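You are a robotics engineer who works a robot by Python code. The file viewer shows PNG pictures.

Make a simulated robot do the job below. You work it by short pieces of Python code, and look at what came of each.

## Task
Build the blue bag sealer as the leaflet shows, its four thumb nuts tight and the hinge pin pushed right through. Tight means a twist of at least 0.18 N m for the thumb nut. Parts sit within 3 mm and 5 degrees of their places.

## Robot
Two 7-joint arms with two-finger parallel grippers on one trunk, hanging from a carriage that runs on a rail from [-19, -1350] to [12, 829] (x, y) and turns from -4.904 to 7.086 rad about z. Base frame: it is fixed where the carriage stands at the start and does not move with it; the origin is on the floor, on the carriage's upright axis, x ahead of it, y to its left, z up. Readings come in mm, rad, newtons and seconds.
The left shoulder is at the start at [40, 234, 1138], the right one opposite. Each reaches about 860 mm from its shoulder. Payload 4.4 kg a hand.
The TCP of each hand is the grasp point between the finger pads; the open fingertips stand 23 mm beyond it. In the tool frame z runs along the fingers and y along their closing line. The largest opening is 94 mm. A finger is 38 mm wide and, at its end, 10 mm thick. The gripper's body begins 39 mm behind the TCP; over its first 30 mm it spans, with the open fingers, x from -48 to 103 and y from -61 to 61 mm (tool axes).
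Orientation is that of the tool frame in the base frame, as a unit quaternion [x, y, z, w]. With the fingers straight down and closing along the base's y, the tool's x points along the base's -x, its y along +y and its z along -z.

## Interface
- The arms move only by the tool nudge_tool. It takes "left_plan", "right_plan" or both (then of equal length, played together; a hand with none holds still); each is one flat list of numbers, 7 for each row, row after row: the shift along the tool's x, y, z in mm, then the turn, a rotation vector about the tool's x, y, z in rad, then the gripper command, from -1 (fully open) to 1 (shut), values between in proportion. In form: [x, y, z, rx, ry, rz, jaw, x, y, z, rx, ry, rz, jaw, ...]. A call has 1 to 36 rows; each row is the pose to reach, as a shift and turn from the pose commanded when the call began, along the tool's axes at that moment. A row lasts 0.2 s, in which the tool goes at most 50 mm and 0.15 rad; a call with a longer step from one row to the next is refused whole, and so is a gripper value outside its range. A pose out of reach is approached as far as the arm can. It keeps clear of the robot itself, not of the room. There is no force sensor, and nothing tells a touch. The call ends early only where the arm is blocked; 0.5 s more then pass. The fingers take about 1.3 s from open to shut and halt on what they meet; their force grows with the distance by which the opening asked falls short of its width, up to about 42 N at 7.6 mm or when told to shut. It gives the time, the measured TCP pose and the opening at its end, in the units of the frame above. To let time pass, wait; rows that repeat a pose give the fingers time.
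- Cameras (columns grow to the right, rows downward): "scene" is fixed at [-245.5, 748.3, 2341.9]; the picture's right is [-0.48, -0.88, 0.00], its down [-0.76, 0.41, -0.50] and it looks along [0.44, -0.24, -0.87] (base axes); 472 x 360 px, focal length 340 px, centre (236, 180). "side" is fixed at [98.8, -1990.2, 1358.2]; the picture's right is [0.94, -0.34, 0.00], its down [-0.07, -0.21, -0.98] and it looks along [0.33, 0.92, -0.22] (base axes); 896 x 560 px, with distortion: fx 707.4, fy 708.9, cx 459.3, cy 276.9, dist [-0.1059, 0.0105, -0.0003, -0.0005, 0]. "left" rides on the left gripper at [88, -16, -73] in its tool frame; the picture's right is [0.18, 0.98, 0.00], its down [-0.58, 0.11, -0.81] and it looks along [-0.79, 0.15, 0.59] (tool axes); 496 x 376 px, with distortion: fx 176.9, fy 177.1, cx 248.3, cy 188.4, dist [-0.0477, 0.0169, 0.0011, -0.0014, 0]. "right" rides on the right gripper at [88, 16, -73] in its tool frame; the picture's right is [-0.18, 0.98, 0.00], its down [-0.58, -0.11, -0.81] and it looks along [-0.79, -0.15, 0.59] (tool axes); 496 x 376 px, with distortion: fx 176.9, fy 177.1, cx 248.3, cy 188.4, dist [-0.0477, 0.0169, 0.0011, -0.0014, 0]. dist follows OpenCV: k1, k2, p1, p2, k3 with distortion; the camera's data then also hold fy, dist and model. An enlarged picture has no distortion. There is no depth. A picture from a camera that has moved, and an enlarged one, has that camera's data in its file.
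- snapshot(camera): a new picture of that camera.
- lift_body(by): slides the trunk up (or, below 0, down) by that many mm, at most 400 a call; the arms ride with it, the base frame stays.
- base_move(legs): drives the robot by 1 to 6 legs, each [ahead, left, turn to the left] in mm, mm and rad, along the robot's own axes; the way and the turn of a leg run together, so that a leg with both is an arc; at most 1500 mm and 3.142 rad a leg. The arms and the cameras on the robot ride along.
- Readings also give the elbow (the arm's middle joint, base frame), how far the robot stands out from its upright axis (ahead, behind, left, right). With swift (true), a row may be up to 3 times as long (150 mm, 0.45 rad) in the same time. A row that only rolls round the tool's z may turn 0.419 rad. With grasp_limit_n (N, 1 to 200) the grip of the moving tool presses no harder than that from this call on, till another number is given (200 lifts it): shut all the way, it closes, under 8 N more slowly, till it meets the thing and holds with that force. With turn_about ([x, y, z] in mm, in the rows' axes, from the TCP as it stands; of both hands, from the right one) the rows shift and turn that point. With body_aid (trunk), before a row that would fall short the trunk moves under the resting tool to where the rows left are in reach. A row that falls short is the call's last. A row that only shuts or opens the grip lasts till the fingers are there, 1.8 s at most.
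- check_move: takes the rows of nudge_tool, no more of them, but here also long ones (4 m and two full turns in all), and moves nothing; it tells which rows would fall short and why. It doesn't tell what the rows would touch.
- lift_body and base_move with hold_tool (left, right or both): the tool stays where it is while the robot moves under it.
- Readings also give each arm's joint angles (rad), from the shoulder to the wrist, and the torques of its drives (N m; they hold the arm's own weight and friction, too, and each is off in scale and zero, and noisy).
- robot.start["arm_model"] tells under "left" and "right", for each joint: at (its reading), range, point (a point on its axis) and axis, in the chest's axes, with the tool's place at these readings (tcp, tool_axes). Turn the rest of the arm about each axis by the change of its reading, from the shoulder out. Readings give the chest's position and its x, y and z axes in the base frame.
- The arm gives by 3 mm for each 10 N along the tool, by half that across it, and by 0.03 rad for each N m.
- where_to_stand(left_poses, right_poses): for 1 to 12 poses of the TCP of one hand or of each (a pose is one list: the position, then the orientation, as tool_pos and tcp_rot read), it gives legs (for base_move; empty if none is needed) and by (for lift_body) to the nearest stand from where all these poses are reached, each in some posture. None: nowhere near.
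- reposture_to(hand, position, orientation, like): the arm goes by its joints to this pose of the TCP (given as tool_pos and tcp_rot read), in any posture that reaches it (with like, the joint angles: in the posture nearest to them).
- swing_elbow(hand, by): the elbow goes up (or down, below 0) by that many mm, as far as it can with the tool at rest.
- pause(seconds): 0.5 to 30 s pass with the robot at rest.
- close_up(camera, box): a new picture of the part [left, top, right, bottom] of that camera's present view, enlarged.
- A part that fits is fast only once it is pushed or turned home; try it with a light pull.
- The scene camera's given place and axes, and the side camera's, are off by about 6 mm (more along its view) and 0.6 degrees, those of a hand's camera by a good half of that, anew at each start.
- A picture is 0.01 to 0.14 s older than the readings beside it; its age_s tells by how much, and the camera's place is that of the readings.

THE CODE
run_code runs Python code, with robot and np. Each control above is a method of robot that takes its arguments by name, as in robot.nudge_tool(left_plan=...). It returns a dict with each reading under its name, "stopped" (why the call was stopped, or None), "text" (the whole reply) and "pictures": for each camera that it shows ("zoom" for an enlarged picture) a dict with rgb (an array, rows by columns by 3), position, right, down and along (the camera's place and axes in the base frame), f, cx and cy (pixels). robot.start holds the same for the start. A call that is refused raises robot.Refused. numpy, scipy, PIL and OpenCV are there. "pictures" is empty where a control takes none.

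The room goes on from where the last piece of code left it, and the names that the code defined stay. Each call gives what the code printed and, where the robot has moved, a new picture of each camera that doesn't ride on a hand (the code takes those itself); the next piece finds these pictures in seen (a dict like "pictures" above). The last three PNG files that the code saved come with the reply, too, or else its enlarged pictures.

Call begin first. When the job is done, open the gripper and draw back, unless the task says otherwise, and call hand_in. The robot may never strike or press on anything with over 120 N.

Request:
begin()

```text
The code runs in /workdir/runs/start0.
time_s: 0.0
left_tool_pos: [162.3, 603.5, 1254.3]
left_tcp_rot: [0.001, 1.0, 0.0, 0.0]
left_width: 93.9
left_joint angles: [2.304, 0.126, 1.211, 1.833, 0.812, 1.576, 1.045]
left_joint torques: [10.87, -7.88, -6.15, -5.88, 0.01, -0.03, 0.09]
left_elbow: [308.2, 313.2, 1391.8]
right_tool_pos: [514.2, 55.2, 1104.9]
right_tcp_rot: [0.0, 1.0, 0.0, 0.0]
right_width: 93.8
right_joint angles: [1.522, 0.051, -1.115, 1.426, 1.447, -2.011, 1.337]
right_joint torques: [23.89, 1.27, 5.42, -1.04, 0.46, 0.1, -0.28]
right_elbow: [416.1, -223.8, 1133.1]
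trunk travel left (down, up): [-275.0, 495.0]
robot x, y, heading: [-0.0, -4.8, -0.003]
stands out: [563.0, 94.0, 664.0, 305.0]
chest position: [-0.6, 0.1, 1138.1]
chest axes: [[1.0, 0.0, 0.0], [0.0, 1.0, 0.0], [0.0, 0.0, 1.0]]
at 0 s; pictures: scene, side
```

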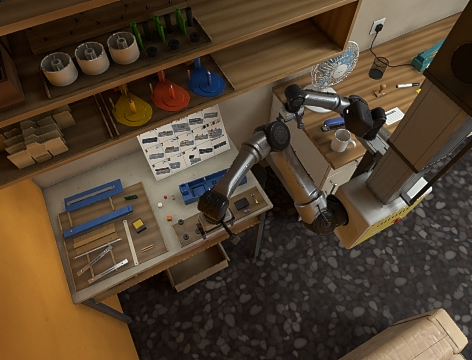

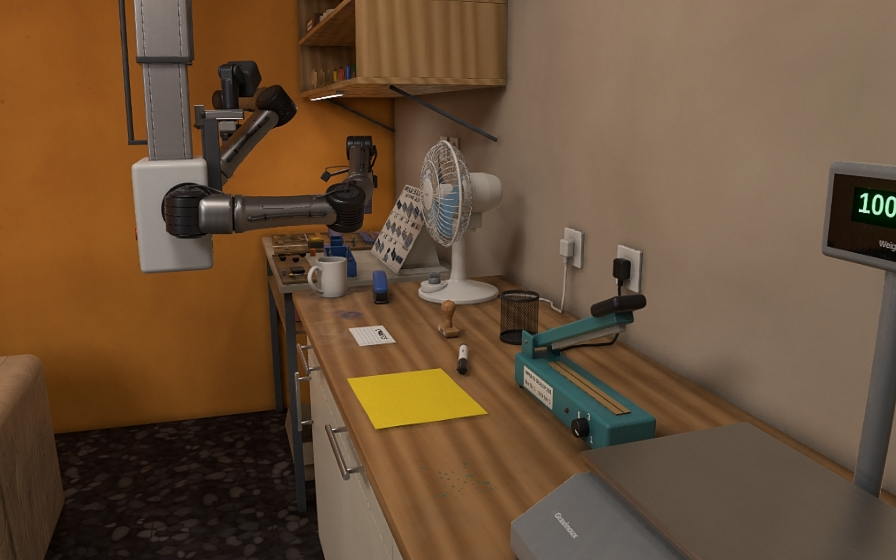

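```python
from PIL import Image
import cv2, json
print(robot.start.keys())
print(json.dumps(robot.start['arm_model'],default=str))
def save(p,name,scale=1):
    im=Image.fromarray(p['rgb'] if isinstance(p,dict) else p)
    if scale!=1: im=im.resize((int(im.width*scale),int(im.height*scale)),Image.LANCZOS)
    im.save(name)
r=robot.close_up(camera='scene',box=[130,95,240,190]); print(r['text']); z=r['pictures']['zoom']; print({k:(v if k!='rgb' else v.shape) for k,v in z.items()})
save(z,'a.png')
r=robot.close_up(camera='scene',box=[50,170,170,290]); save(r['pictures']['zoom'],'b.png')
r=robot.close_up(camera='scene',box=[150,160,280,270]); save(r['pictures']['zoom'],'c.png')
```

```text
dict_keys(['stopped', 'text', 'time_s', 'left_tool_pos', 'left_tcp_rot', 'left_width', 'left_joint angles', 'left_joint torques', 'left_elbow', 'right_tool_pos', 'right_tcp_rot', 'right_width', 'right_joint angles', 'right_joint torques', 'right_elbow', 'trunk travel left (down, up)', 'robot x, y, heading', 'stands out', 'chest position', 'chest axes', 'pictures', 'arm_model'])
{"left": {"at": [2.30314, 0.12497, 1.21161, 1.83312, 0.81175, 1.57568, 1.04475], "range": [[-1.15192, 2.96706], [-0.40143, 2.56563], [-2.56563, 2.56563], [0.03491, 2.51327], [-2.86234, 2.86234], [-2.00713, 2.00713], [-3.00197, 3.00197]], "point": [[40.0, 161.4, 0.0], [40.0, 234.3, 0.0], [122.9, 248.4, 74.6], [306.2, 310.1, 254.2], [273.6, 411.5, 276.2], [162.5, 602.9, 277.4], [162.5, 602.9, 222.4]], "axis": [[0.0, -1.0, 0.0], [-0.6687, 0.0, 0.7436], [-0.7378, -0.1247, -0.6634], [-0.5934, -0.3487, 0.7254], [0.5021, -0.8648, -0.005], [-0.8648, -0.5021, -0.0001], [0.0, -0.0002, 1.0]], "slides": [false, false, false, false, false, false, false], "tcp": [162.5, 602.9, 115.4], "tool_axes": [[-1.0, -0.0001, 0.0], [-0.0001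, 1.0, 0.0002], [0.0, 0.0002, -1.0]]}, "right": {"at": [1.52193, 0.04992, -1.11579, 1.42541, 1.4467, -2.0101, 1.3364], "range": [[-1.15192, 2.96706], [-0.40143, 2.56563], [-2.56563, 2.56563], [0.03491, 2.51327], [-2.86234, 2.86234], [-2.00713, 2.00713], [-3.00197, 3.00197]], "point": [[40.0, -161.4, 0.0], [40.0, -234.4, 0.0], [152.1, -239.9, -5.5], [415.7, -225.0, -4.6], [468.1, -138.9, 36.2], [514.6, 56.0, 130.3], [514.6, 56.0, 75.3]], "axis": [[0.0, -1.0, 0.0], [-0.0489, 0.0, -0.9988], [0.9976, -0.0498, -0.0489], [0.0221, -0.439, 0.8982], [0.21, 0.8804, 0.4251], [0.9727, -0.2322, 0.0005], [0.0004, -0.0002, -1.0]], "slides": [false, false, false, false, false, false, false], "tcp": [514.6, 56.0, -31.7], "tool_axes": [[-1.0, 0.0001, -0.0004], [0.0001, 1.0, -0.0002], [0.0004, -0.0002, -1.0]]}}
3.79 times; it has an f, cx and cy of its own
{'position': array([-245.5,  748.3, 2341.9]), 'right': array([-0.4784, -0.8781,  0.    ]), 'down': array([-0.7602,  0.4142, -0.5005]), 'along': array([ 0.4395, -0.2395, -0.8657]), 'f': 1290.5, 'cx': 429.3, 'cy': 322.1, 'age_s': 0.103, 'rgb': (360, 472, 3)}
at 0 s; pictures: a.png, b.png, c.png
```

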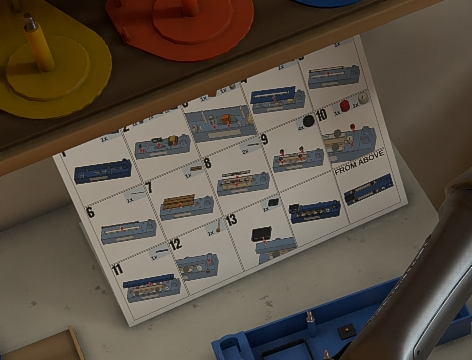

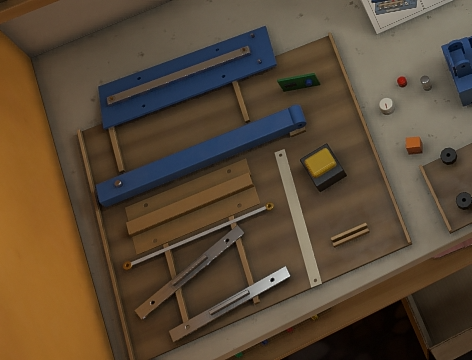

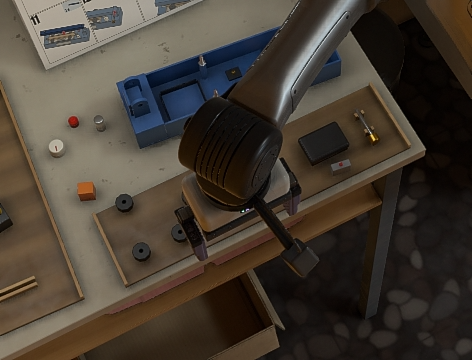

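```python
for c in ['left','right']:
    r=robot.snapshot(camera=c); p=r['pictures'][c]; print(r['text']); print({k:(v if k!='rgb' else v.shape) for k,v in p.items()}); save(p,c+'.png',2)
print(robot.start['text'])
print({k:(v if k!='rgb' else v.shape) for k,v in robot.start['pictures']['side'].items()})
```

```text
taken
{'position': array([  73.3,  587. , 1328.7]), 'right': array([-0.1828,  0.9832,  0.0011]), 'down': array([0.5814, 0.1073, 0.8065]), 'along': array([ 0.7928,  0.148 , -0.5912]), 'f': 176.9, 'cx': 248.3, 'cy': 188.4, 'fy': 177.1, 'dist': array([-0.0477,  0.0169,  0.0011, -0.0014,  0.    ]), 'model': 'radial', 'age_s': 0.026, 'rgb': (376, 496, 3)}
taken
{'position': array([ 427. ,   73.2, 1178.2]), 'right': array([ 1.842e-01,  9.829e-01, -3.000e-04]), 'down': array([ 0.5813, -0.1087,  0.8065]), 'along': array([ 0.7926, -0.1487, -0.5913]), 'f': 176.9, 'cx': 248.3, 'cy': 188.4, 'fy': 177.1, 'dist': array([-0.0477,  0.0169,  0.0011, -0.0014,  0.    ]), 'model': 'radial', 'age_s': 0.016, 'rgb': (376, 496, 3)}
time_s: 0.0
left_tool_pos: [162.3, 603.5, 1254.3]
left_tcp_rot: [0.001, 1.0, 0.0, 0.0]
left_width: 93.9
left_joint angles: [2.304, 0.126, 1.211, 1.833, 0.812, 1.576, 1.045]
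left_joint torques: [10.87, -7.88, -6.15, -5.88, 0.01, -0.03, 0.09]
left_elbow: [308.2, 313.2, 1391.8]
right_tool_pos: [514.2, 55.2, 1104.9]
right_tcp_rot: [0.0, 1.0, 0.0, 0.0]
right_width: 93.8
right_joint angles: [1.522, 0.051, -1.115, 1.426, 1.447, -2.011, 1.337]
right_joint torques: [23.89, 1.27, 5.42, -1.04, 0.46, 0.1, -0.28]
right_elbow: [416.1, -223.8, 1133.1]
trunk travel left (down, up): [-275.0, 495.0]
robot x, y, heading: [-0.0, -4.8, -0.003]
stands out: [563.0, 94.0, 664.0, 305.0]
chest position: [-0.6, 0.1, 1138.1]
chest axes: [[1.0, 0.0, 0.0], [0.0, 1.0, 0.0], [0.0, 0.0, 1.0]]
{'position': array([   98.8, -1990.2,  1358.2]), 'right': array([ 0.9419, -0.3359,  0.    ]), 'down': array([-0.0737, -0.2067, -0.9756]), 'along': array([ 0.3277,  0.919 , -0.2195]), 'f': 707.4, 'cx': 459.3, 'cy': 276.9, 'fy': 708.9, 'dist': array([-0.1059,  0.0105, -0.0003, -0.0005,  0.    ]), 'model': 'radial', 'age_s': 0.064, 'rgb': (560, 896, 3)}
at 0 s; pictures: left.png, right.png
```

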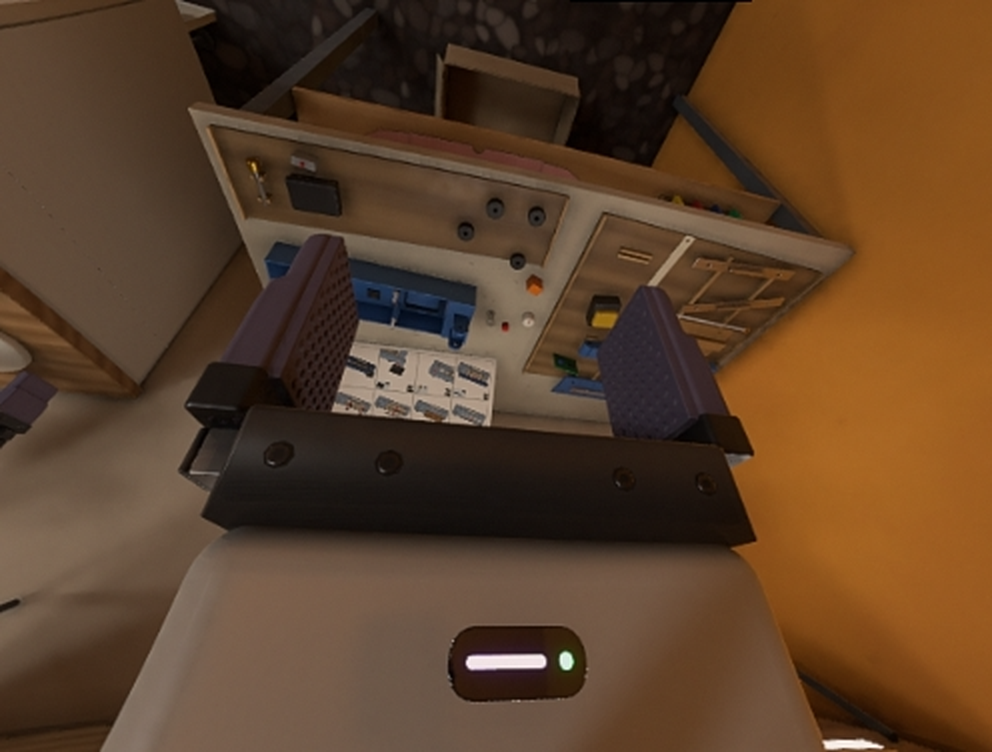

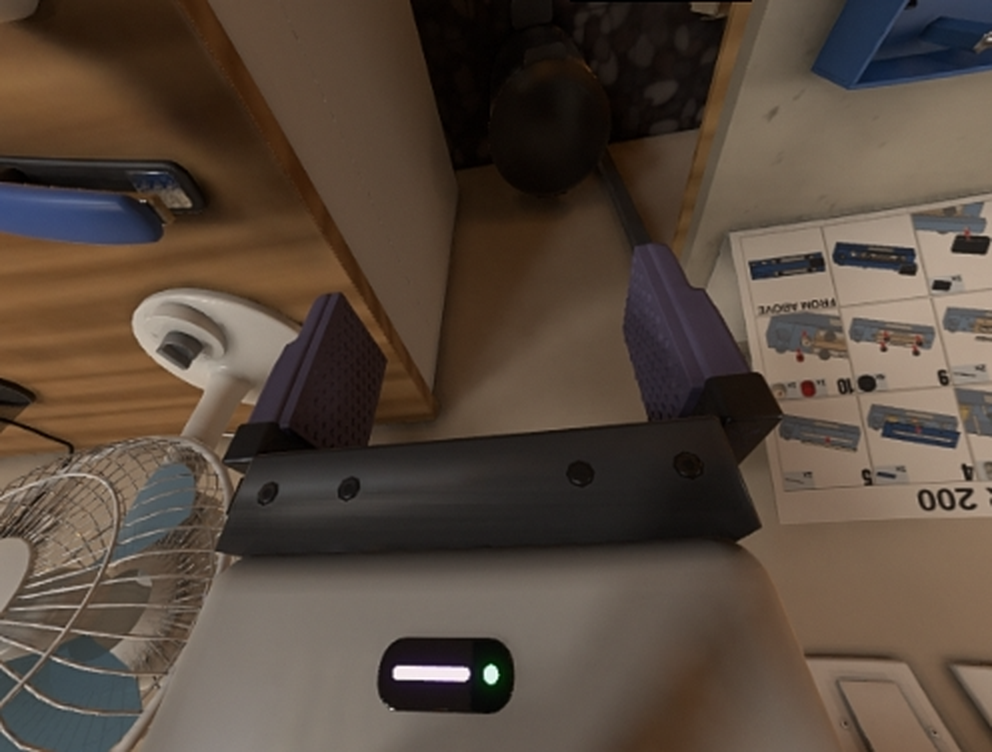

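```python
from scipy.spatial.transform import Rotation as Rot
np.set_printoptions(precision=2,suppress=True,linewidth=150)
def ray(p,u,v):
    fy=p.get('fy',p['f'])
    if p.get('dist') is not None:
        K=np.array([[p['f'],0,p['cx']],[0,fy,p['cy']],[0,0,1.]])
        xy=cv2.undistortPointsIter(np.array([[[u,v]]],float),K,np.array(p['dist'],float),None,None,(3,50,1e-9))[0,0]
    else: xy=[(u-p['cx'])/p['f'],(v-p['cy'])/fy]
    d=xy[0]*np.array(p['right'])+xy[1]*np.array(p['down'])+np.array(p['along'])
    return np.array(p['position'],float),d/np.linalg.norm(d)
def onz(p,u,v,z):
    o,d=ray(p,u,v); return o+d*(z-o[2])/d[2]
def proj(p,P):
    P=np.atleast_2d(np.array(P,float))-p['position']
    x=P@p['right'];y=P@p['down'];z=P@p['along']; x=x/z;y=y/z
    if p.get('dist') is not None:
        k1,k2,p1,p2,k3=p['dist']; r2=x*x+y*y; s=1+k1*r2+k2*r2*r2+k3*r2**3
        x,y=x*s+2*p1*x*y+p2*(r2+2*x*x), y*s+p1*(r2+2*y*y)+2*p2*x*y
    return np.c_[x*p['f']+p['cx'],y*p.get('fy',p['f'])+p['cy']]
def tri(obs):
    A=np.zeros((3,3));b=np.zeros(3);R=[]
    for p,u,v in obs:
        o,d=ray(p,u,v);M=np.eye(3)-np.outer(d,d);A+=M;b+=M@o;R.append((o,M))
    X=np.linalg.solve(A,b); return X,[round(float(np.linalg.norm(M@(X-o))),2) for o,M in R]
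S0=robot.start['pictures']['scene']; D0=robot.start['pictures']['side']
L0=robot.snapshot(camera='left')['pictures']['left']; R0=robot.snapshot(camera='right')['pictures']['right']
print('orange',tri([(S0,169.5,218.3),(L0,267,142.5)]))
print('corner near right',tri([(S0,273,205.5),(L0,95,54)]))
print('corner near left',tri([(S0,74,302),(L0,426,125)]))
print('leaflet br',tri([(S0,229.5,149),(R0,365,116)]))
for n,(u,v) in dict(a=(273,205),b=(74,302),c=(42,190),d=(160,181),e=(229.5,149)).items(): print(n,onz(S0,u,v,850))
r=robot.close_up(camera='side',box=[250,60,520,330]); save(r['pictures']['zoom'],'a.png'); Z1=r['pictures']['zoom']
r=robot.close_up(camera='right',box=[350,90,496,270]); save(np.rot90(r['pictures']['zoom']['rgb'],2),'b.png',2)
save(S0,'c.png',2.5)
```

```text
orange (array([481.52, 722.03, 819.69]), [13.82, 13.82])
corner near right (array([309.63, 224.16, 784.78]), [14.01, 14.01])
corner near left (array([ 303.56, 1217.11,  839.29]), [17.34, 17.34])
leaflet br (array([682.64, 277.05, 847.23]), [13.25, 13.25])
a [302.86 244.9  850.  ]
b [ 318.03 1214.68  850.  ]
c [ 923.32 1210.85  850.  ]
d [690.49 675.54 850.  ]
e [696.51 274.52 850.  ]
at 0 s; pictures: a.png, b.png, c.png
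```

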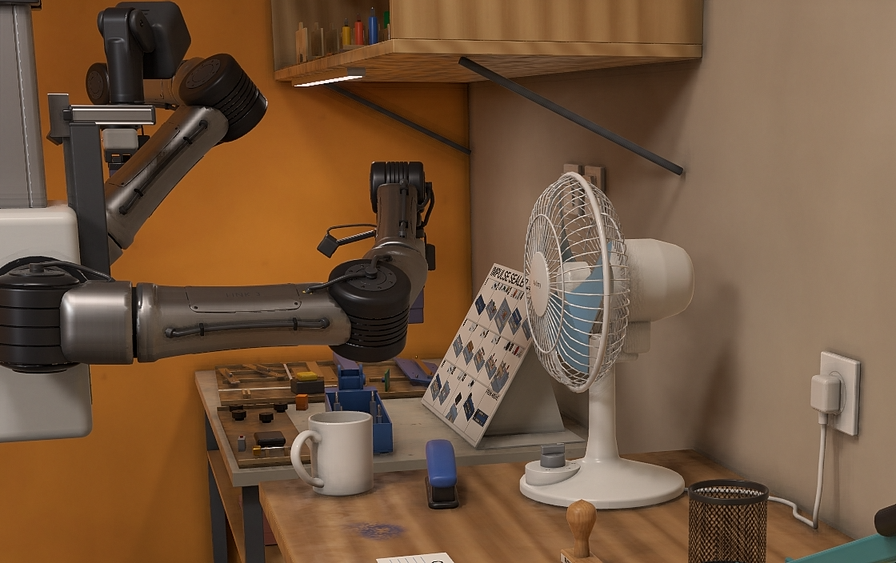

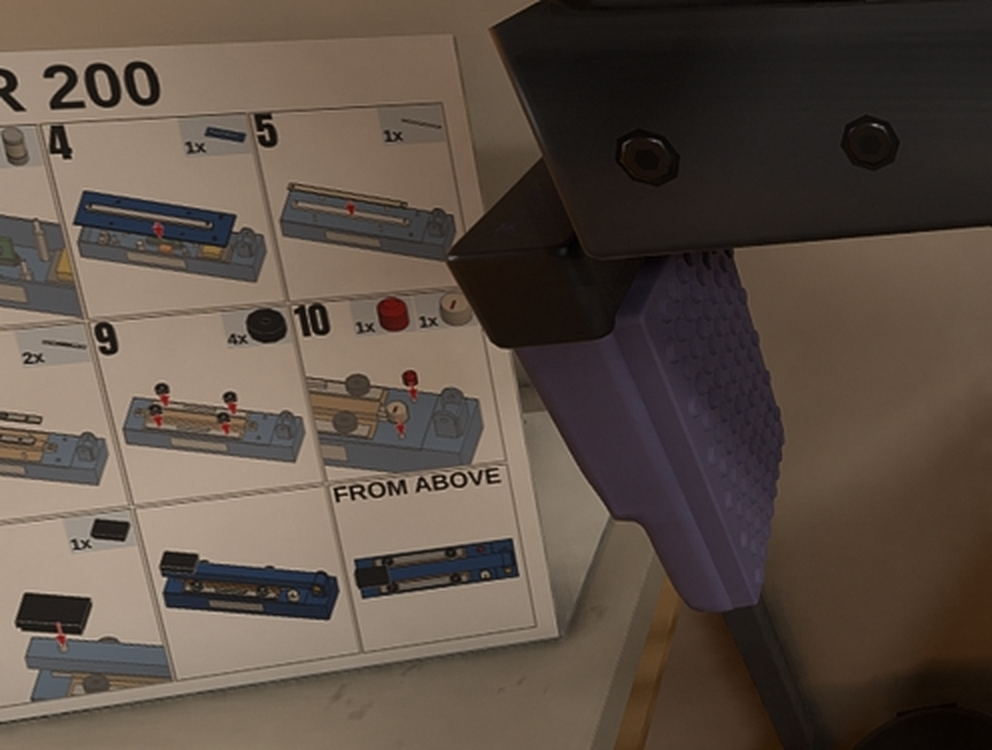

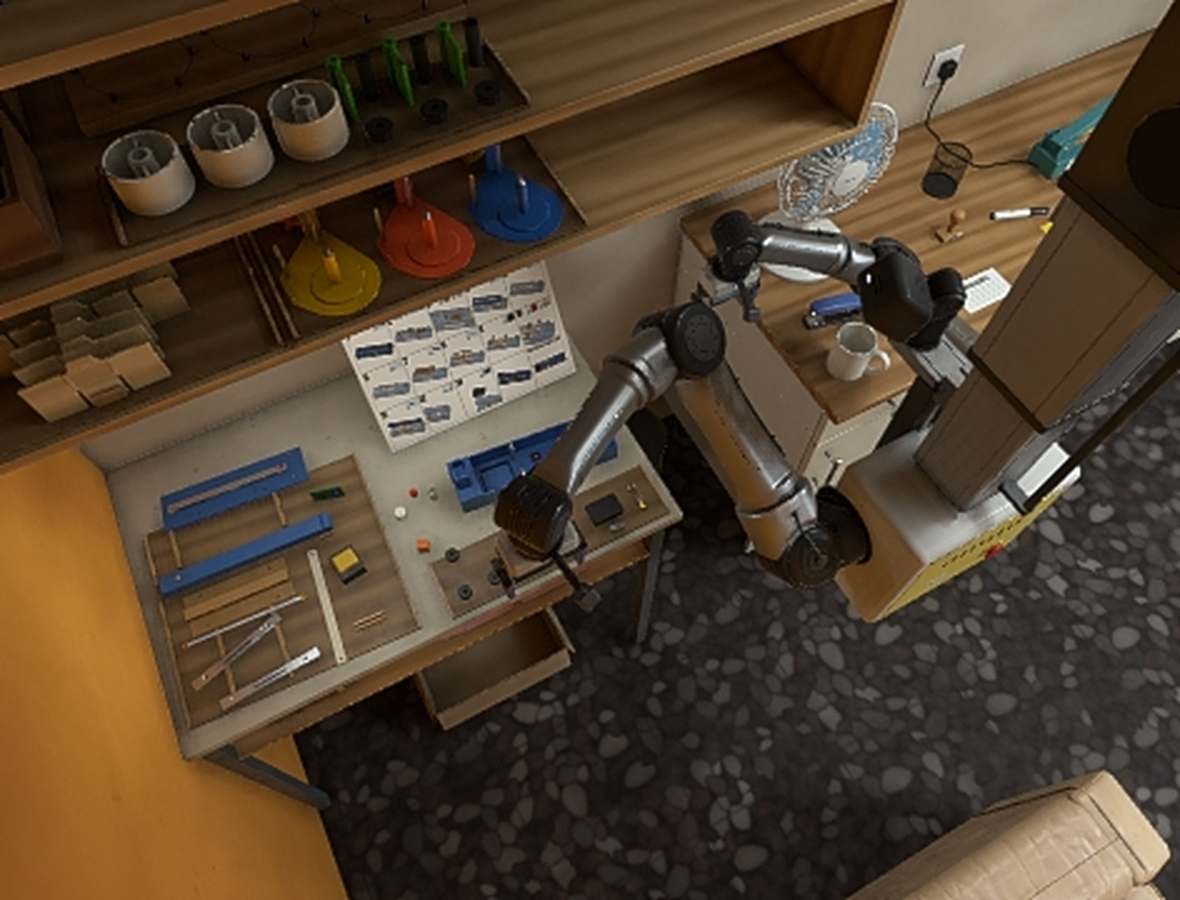

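```python
import time
print('shelf corner',tri([(S0,345,51),(D0,357,84)]))
print('leaflet top-left', tri([(Z1,494,264),(S0,136,132)]))
ST=dict(robot.start)
JAW={'left':-1.,'right':-1.}
def upd(r):
    for k,v in r.items():
        if k not in('pictures',): ST[k]=v
    if r.get('stopped'): print('STOPPED:',r['stopped'])
    return r
def pose(h): return np.array(ST[h+'_tool_pos'],float),Rot.from_quat(ST[h+'_tcp_rot'])
def jawv(w): return float(np.clip(1-2*w/94.,-1,1))
RD=Rot.from_matrix(np.array([[-1,0,0],[0,1,0],[0,0,-1.]]))
def ori(yaw=0,pitch=0,roll=0):
    # degrees. pitch>0: fingers lean to heading's forward; yaw about base z
    return Rot.from_euler('z',yaw,degrees=True)*Rot.from_euler('y',-pitch,degrees=True)*Rot.from_euler('x',roll,degrees=True)*RD
def rows_for(p0,R0,wps,step=40,astep=0.13,jaw=-1):
    rows=[];pp,RR=p0,R0
    for w in wps:
        p,R=np.array(w[0],float),(w[1] if w[1] is not None else RR)
        st=w[2] if len(w)>2 else step
        rv=(RR.inv()*R).as_rotvec()
        n=max(1,int(np.ceil(np.linalg.norm(p-pp)/st)),int(np.ceil(np.linalg.norm(rv)/astep)))
        for i in range(1,n+1):
            rows.append((pp+(p-pp)*i/n,RR*Rot.from_rotvec(rv*i/n)))
        pp,RR=p,R
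    return rows
def rel(p0,R0,rows,jaw):
    out=[]
    for p,R in rows: out+=list(R0.inv().apply(p-p0))+list((R0.inv()*R).as_rotvec())+[jaw]
    return [float(x) for x in out]
def status(h):
    p,R=pose(h); e=(R*RD.inv()).as_euler('ZYX',degrees=True)
    print(h,'t=%.0f'%ST['time_s'],p,'ypr',e*[1,-1,1],'w',ST[h+'_width'],'q',np.array(ST[h+'_joint angles']),'elb',ST[h+'_elbow'])
def check(h,wps):
    p0,R0=pose(h); rows=[(np.array(w[0],float),w[1]) for w in wps]
    r=robot.check_move(**{h+'_plan':rel(p0,R0,rows,JAW[h])}); print(r['text']); return r
check('left',[((350,400,1200),ori())])
check('right',[((500,0,1100),ori(0,25))])
print(robot.where_to_stand(left_poses=[[450,1050,860,0,1,0,0],[520,450,900,0,1,0,0],[720,1000,860,0,1,0,0],[360,300,860,0,1,0,0]])['text'])
```

```text
shelf corner (array([ 490.31, -127.58, 1456.13]), [13.02, 13.02])
leaflet top-left (array([ 829.67,  685.45, 1101.67]), [2.57, 2.57])
left hand would fall short: row 1 (row 1: the arm would meet the other arm; short by 28.0 mm and 0.0 rad; another posture of the arm reaches the last pose; with body_aid the robot looks for a place from which the rows are in reach)
every row is in reach
legs: [[7.4, 530.1, 0.0], [0.0, 0.0, -0.524]]
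by: 0.0
at 0 s; pictures: scene, side
```

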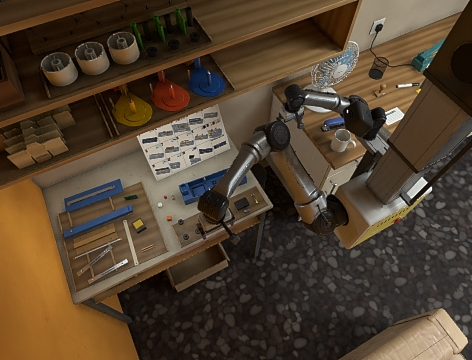

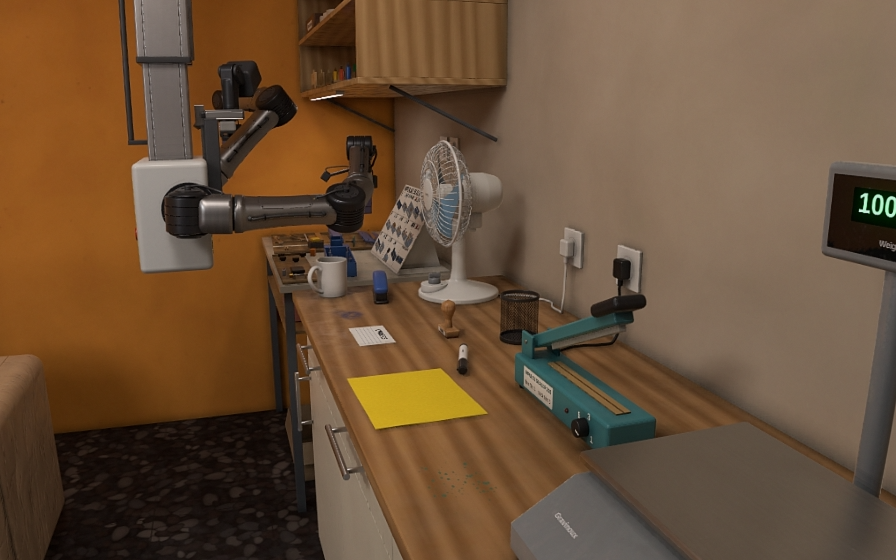

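```python
def go(h,wps,jaw=None,step=40,astep=0.13,quiet=False,**kw):
    if jaw is not None: JAW[h]=jaw
    p0,R0=pose(h)
    rows=rows_for(p0,R0,wps,step,astep)
    r=None
    while rows:
        part,rows=rows[:36],rows[36:]
        p0,R0=pose(h)
        r=upd(robot.nudge_tool(**{h+'_plan':rel(p0,R0,part,JAW[h])},**kw))
        if r.get('stopped'): print(r['text']); break
    if not quiet: status(h)
    return r
r=upd(robot.base_move(legs=[[6,400,0]])); print(r['text'])
def snap(h):
    r=robot.snapshot(camera=h); return r['pictures'][h]
def up(p,name,scale=2): save(np.rot90(p['rgb'],2),name,scale)
up(snap('right'),'a.png'); up(snap('left'),'b.png')
```

```text
time_s: 2.9
left_tool_pos: [164.9, 1006.5, 1253.1]
left_tcp_rot: [-0.002, 1.0, 0.001, 0.0]
left_width: 93.9
left_joint angles: [2.304, 0.126, 1.211, 1.833, 0.812, 1.576, 1.045]
left_joint torques: [10.62, -7.85, -6.11, -6.04, 0.01, -0.03, 0.1]
left_elbow: [312.1, 714.0, 1391.0]
right_tool_pos: [518.8, 461.1, 1106.8]
right_tcp_rot: [-0.003, 1.0, 0.001, 0.0]
right_width: 93.8
right_joint angles: [1.522, 0.051, -1.115, 1.426, 1.447, -2.011, 1.337]
right_joint torques: [23.07, 2.42, 5.93, -0.88, 0.36, 0.0, -0.22]
right_elbow: [423.0, 180.2, 1132.6]
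trunk travel left (down, up): [-275.0, 495.0]
robot x, y, heading: [2.8, 399.7, 0.007]
stands out: [563.0, 94.0, 664.0, 305.0]
chest position: [5.3, 403.4, 1138.0]
chest axes: [[1.0, 0.005, 0.0], [-0.005, 1.0, 0.0003], [0.0, -0.0003, 1.0]]
at 3 s; pictures: scene, side, a.png, b.png
```

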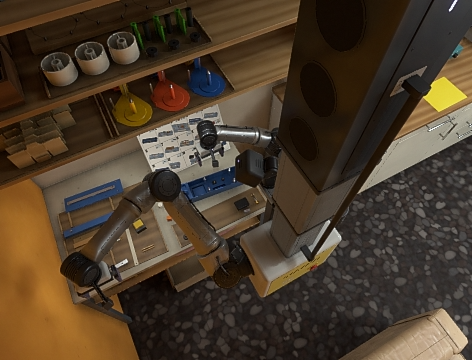

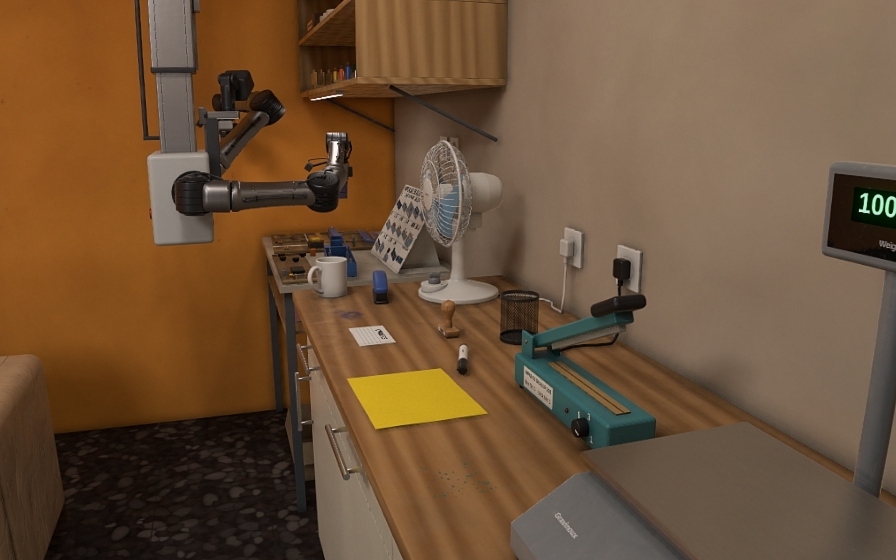

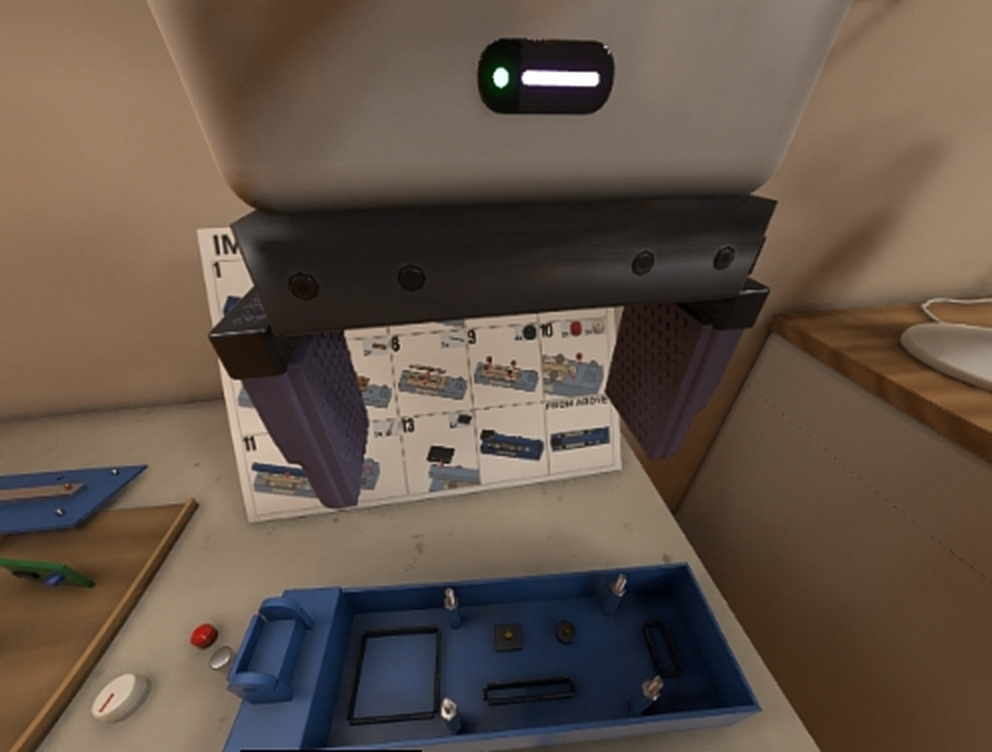

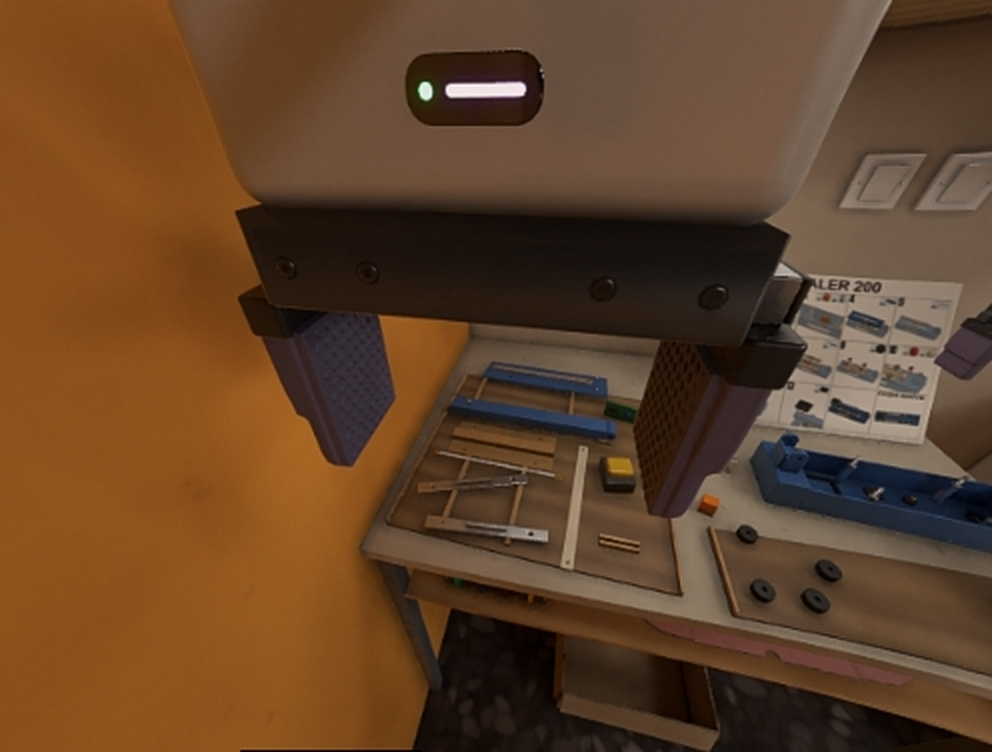

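```python
check('right',[((560,500,1090),ori(0,35))])
r=go('right',[((560,500,1090),ori(0,35))])
P=snap('right'); up(P,'a.png')
```

```text
every row is in reach
right t=4 [ 561.4  498.7 1089.8] ypr [ 0.   35.02  0.  ] w 93.8 q [ 1.68  0.06 -1.46  1.56  1.06 -1.63  1.46] elb [418.7, 179.5, 1184.0]
at 4 s; pictures: scene, side, a.png
```

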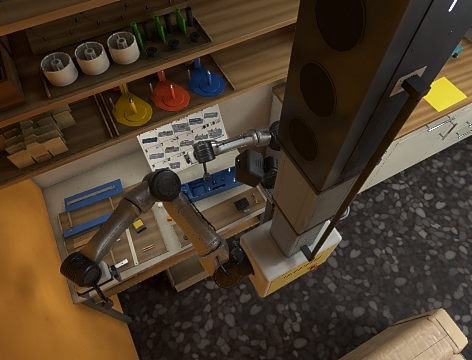

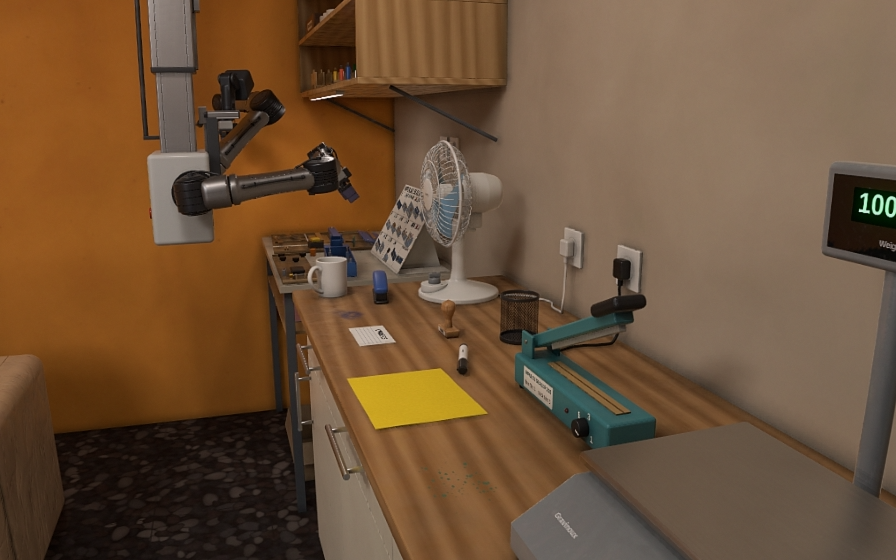

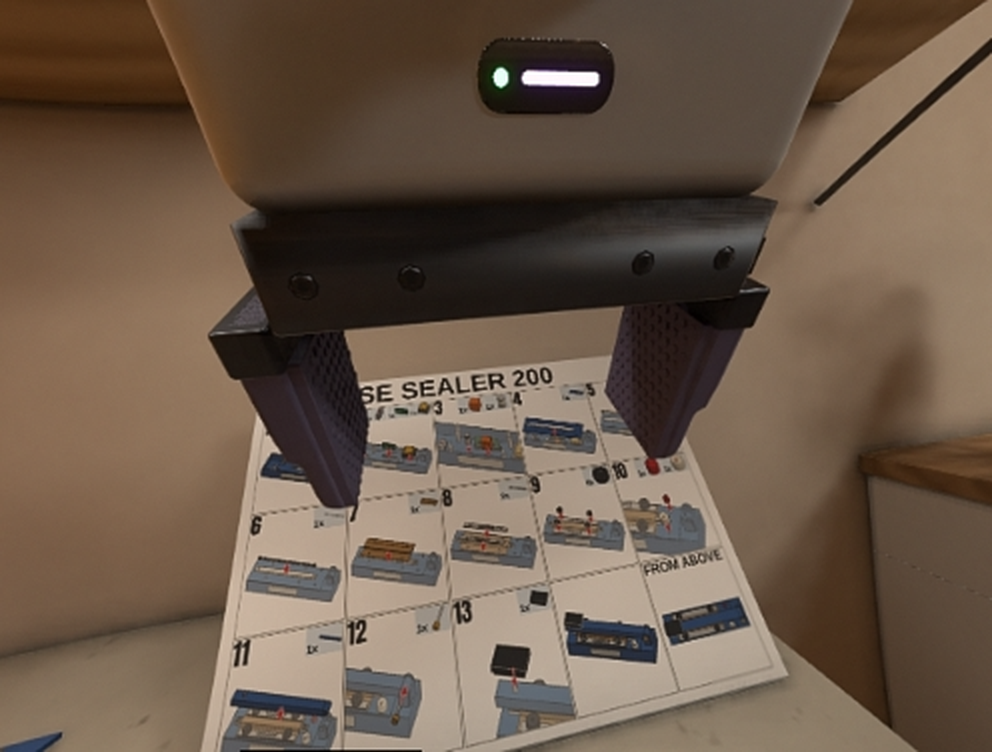

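```python
def zoom(cam,box):
    box=[int(round(b)) for b in box]
    return robot.close_up(camera=cam,box=box)['pictures']['zoom']
DIM={'left':(496,376),'right':(496,376),'scene':(472,360),'side':(896,560)}
def zoom_at(cam,P,z=6,base=None):
    base=base or snap(cam); W,H=DIM[cam]
    u,v=proj(base,P)[0]; w,h=W/z/2,H/z/2
    u=np.clip(u,w,W-w); v=np.clip(v,h,H-h)
    return zoom(cam,[u-w,v-h,u+w,v+h])
def tiles(cam,pts,z=5,base=None,maxn=16):
    base=base or snap(cam); W,H=DIM[cam]
    b2=dict(base); b2['dist']=None
    uv=np.r_[proj(base,pts),proj(b2,pts)]
    lo=np.maximum(uv.min(0)-2,0); hi=np.minimum(uv.max(0)+2,[W,H])
    while True:
        w,h=W/z,H/z
        nx=int(np.ceil((hi[0]-lo[0]-4)/(w-6))); ny=int(np.ceil((hi[1]-lo[1]-4)/(h-6)))
        nx=max(nx,1);ny=max(ny,1)
        if nx*ny<=maxn: break
        z*=0.9
    us=np.linspace(lo[0]+w/2,hi[0]-w/2,nx) if nx>1 else [(lo[0]+hi[0])/2]
    vs=np.linspace(lo[1]+h/2,hi[1]-h/2,ny) if ny>1 else [(lo[1]+hi[1])/2]
    T=[]
    for u in us:
        for v in vs:
            u=np.clip(u,w/2,W-w/2);v=np.clip(v,h/2,H-h/2)
            T.append(zoom(cam,[u-w/2,v-h/2,u+w/2,v+h/2]))
    return [base]+T
def render(T,G):
    sh=G.shape[:2]; Q=G.reshape(-1,3); out=np.zeros(sh+(3,),np.uint8); best=np.full(sh,-1.)
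    for i,p in enumerate(T):
        uv=proj(p,Q).astype(np.float32); H,W=p['rgb'].shape[:2]
        mx=uv[:,0].reshape(sh);my=uv[:,1].reshape(sh)
        m=np.minimum(np.minimum(mx,W-1-mx),np.minimum(my,H-1-my))
        m=np.where(m>=0,(m if p.get('dist') is None else 0*m),-1)
        m=np.where(((Q-p['position'])@p['along']).reshape(sh)>1,m,-1)
        im=cv2.remap(p['rgb'],mx,my,cv2.INTER_CUBIC)
        s=m>best; out[s]=im[s]; best[s]=m[s]
    return out
def plane_grid(c,ex,ey,w,h,s):
    a=(np.arange(int(w*s))-w*s/2)/s; b=(np.arange(int(h*s))-h*s/2)/s
    return np.array(c,float)+a[None,:,None]*np.array(ex,float)+b[:,None,None]*np.array(ey,float)
def planeview(cam,c,ex,ey,w,h,s,z=5):
    G=plane_grid(c,ex,ey,w,h,s); T=tiles(cam,G[::20,::20].reshape(-1,3),z)
    return render(T,G),T
def bright(im,g=1.4): return np.clip(im.astype(float)*g,0,255).astype(np.uint8)
LB=np.array([693,675,850.]); lex=np.array([0,-1,0.]); lup=np.array([137,0,252.]); lup/=np.linalg.norm(lup)
r=go('right',[((690,560,1110),ori(0,35))])
P=snap('right'); up(P,'a.png')
im,T=planeview('right',LB+lex*110+lup*205,lex,-lup,250,130,5.5); save(bright(im),'b.png')
```

```text
right t=6 [ 688.7  561.8 1108.7] ypr [-0.09 34.8  -0.09] w 93.8 q [ 1.72 -0.32 -1.44  0.63  1.09 -1.38  0.97] elb [388.0, 314.1, 1188.9]
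at 6 s; pictures: scene, side, a.png, b.png
```

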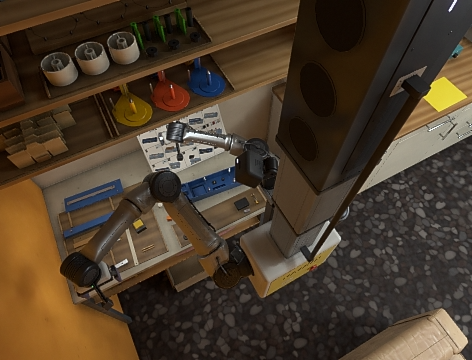

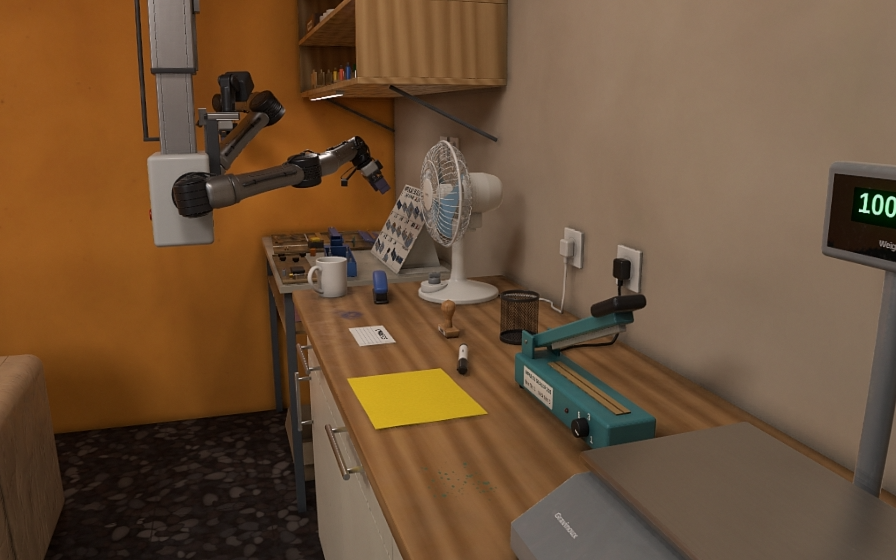

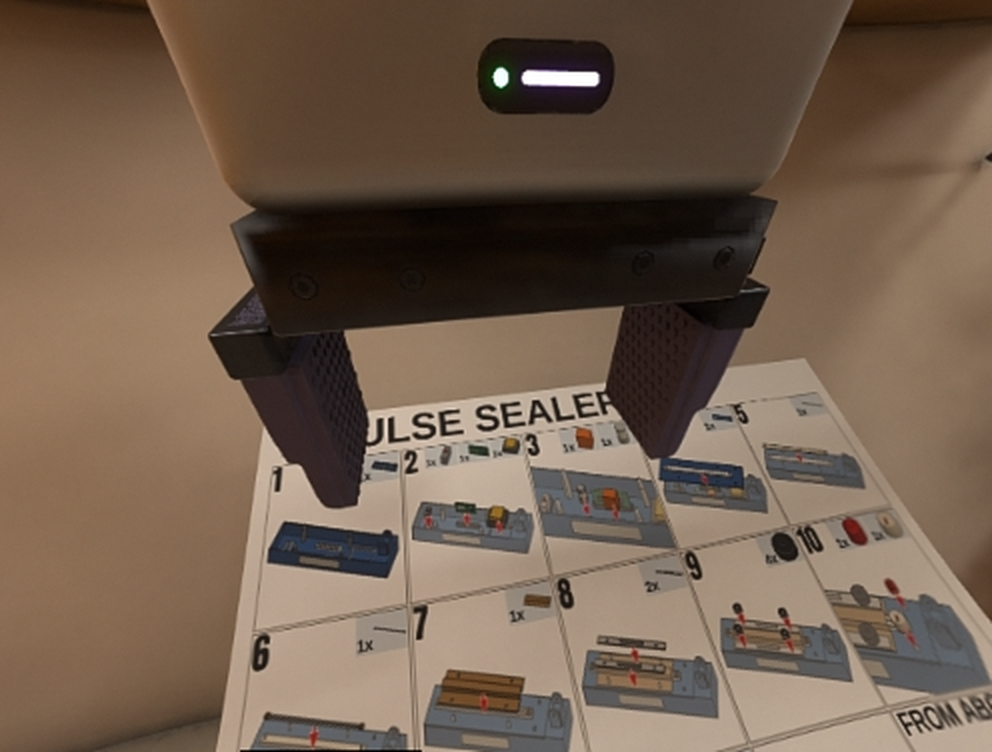

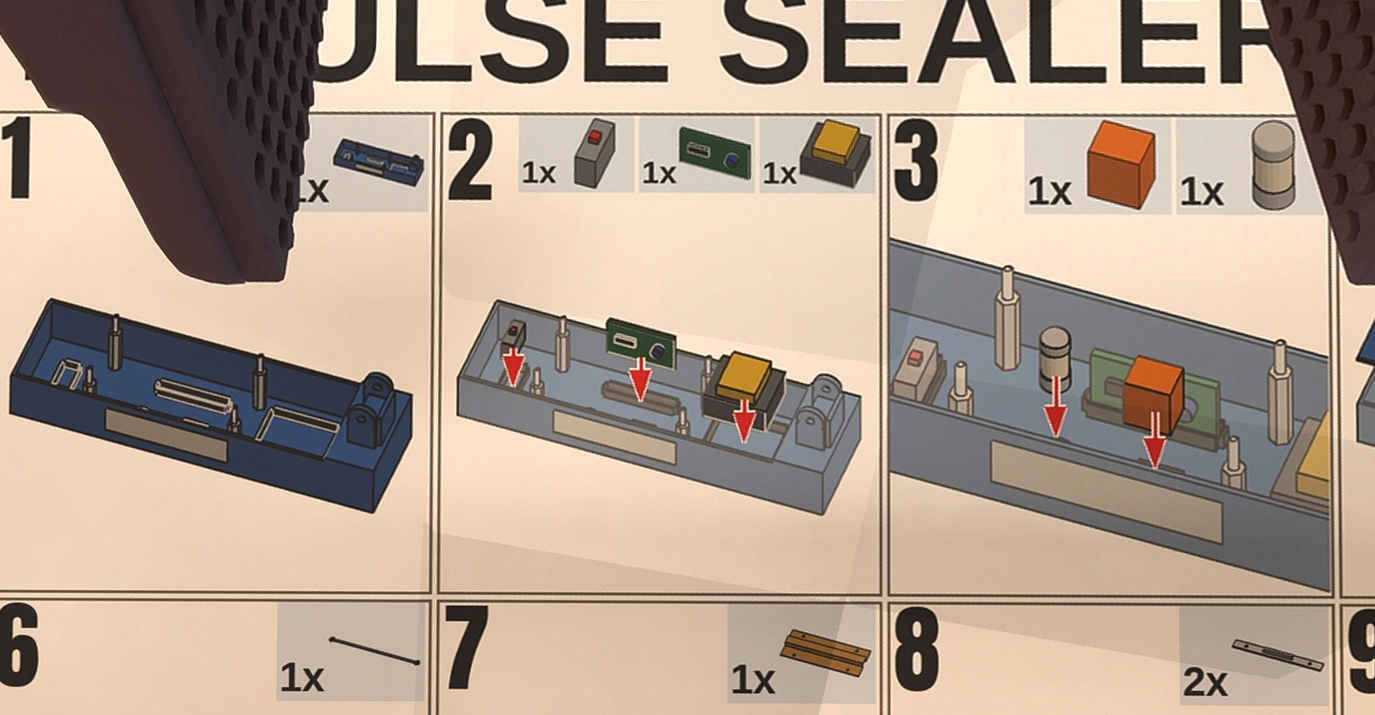

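```python
PAN={}
def panel(k,s=10,z=6):
    i,j=(k-1)//5,(k-1)%5
    im,T=planeview('right',LB+lex*(24.5+81.4*j)+lup*(205.5-88.5*i),lex,-lup,86,92,s,z); PAN[k]=bright(im,1.3); return PAN[k]
save(np.hstack([panel(2),panel(3)]),'a.png')
r=go('right',[((700,370,1120),ori(0,35))])
save(np.hstack([panel(4),panel(5)]),'b.png')
r=go('right',[((670,370,1040),ori(0,35))])
save(np.hstack([panel(9),panel(10)]),'c.png')
```

```text
right t=7 [ 699.7  368.3 1123.7] ypr [-0.04 35.17  0.13] w 93.8 q [ 1.7   0.23 -1.43  1.24  1.12 -1.44  1.  ] elb [414.7, 109.8, 1189.2]
right t=8 [ 670.7  370.1 1038.4] ypr [-0.13 35.02  0.04] w 93.8 q [ 1.59  0.3  -1.5   1.44  1.02 -1.4   1.17] elb [413.6, 89.3, 1143.9]
at 8 s; pictures: scene, side, a.png, b.png, c.png
```

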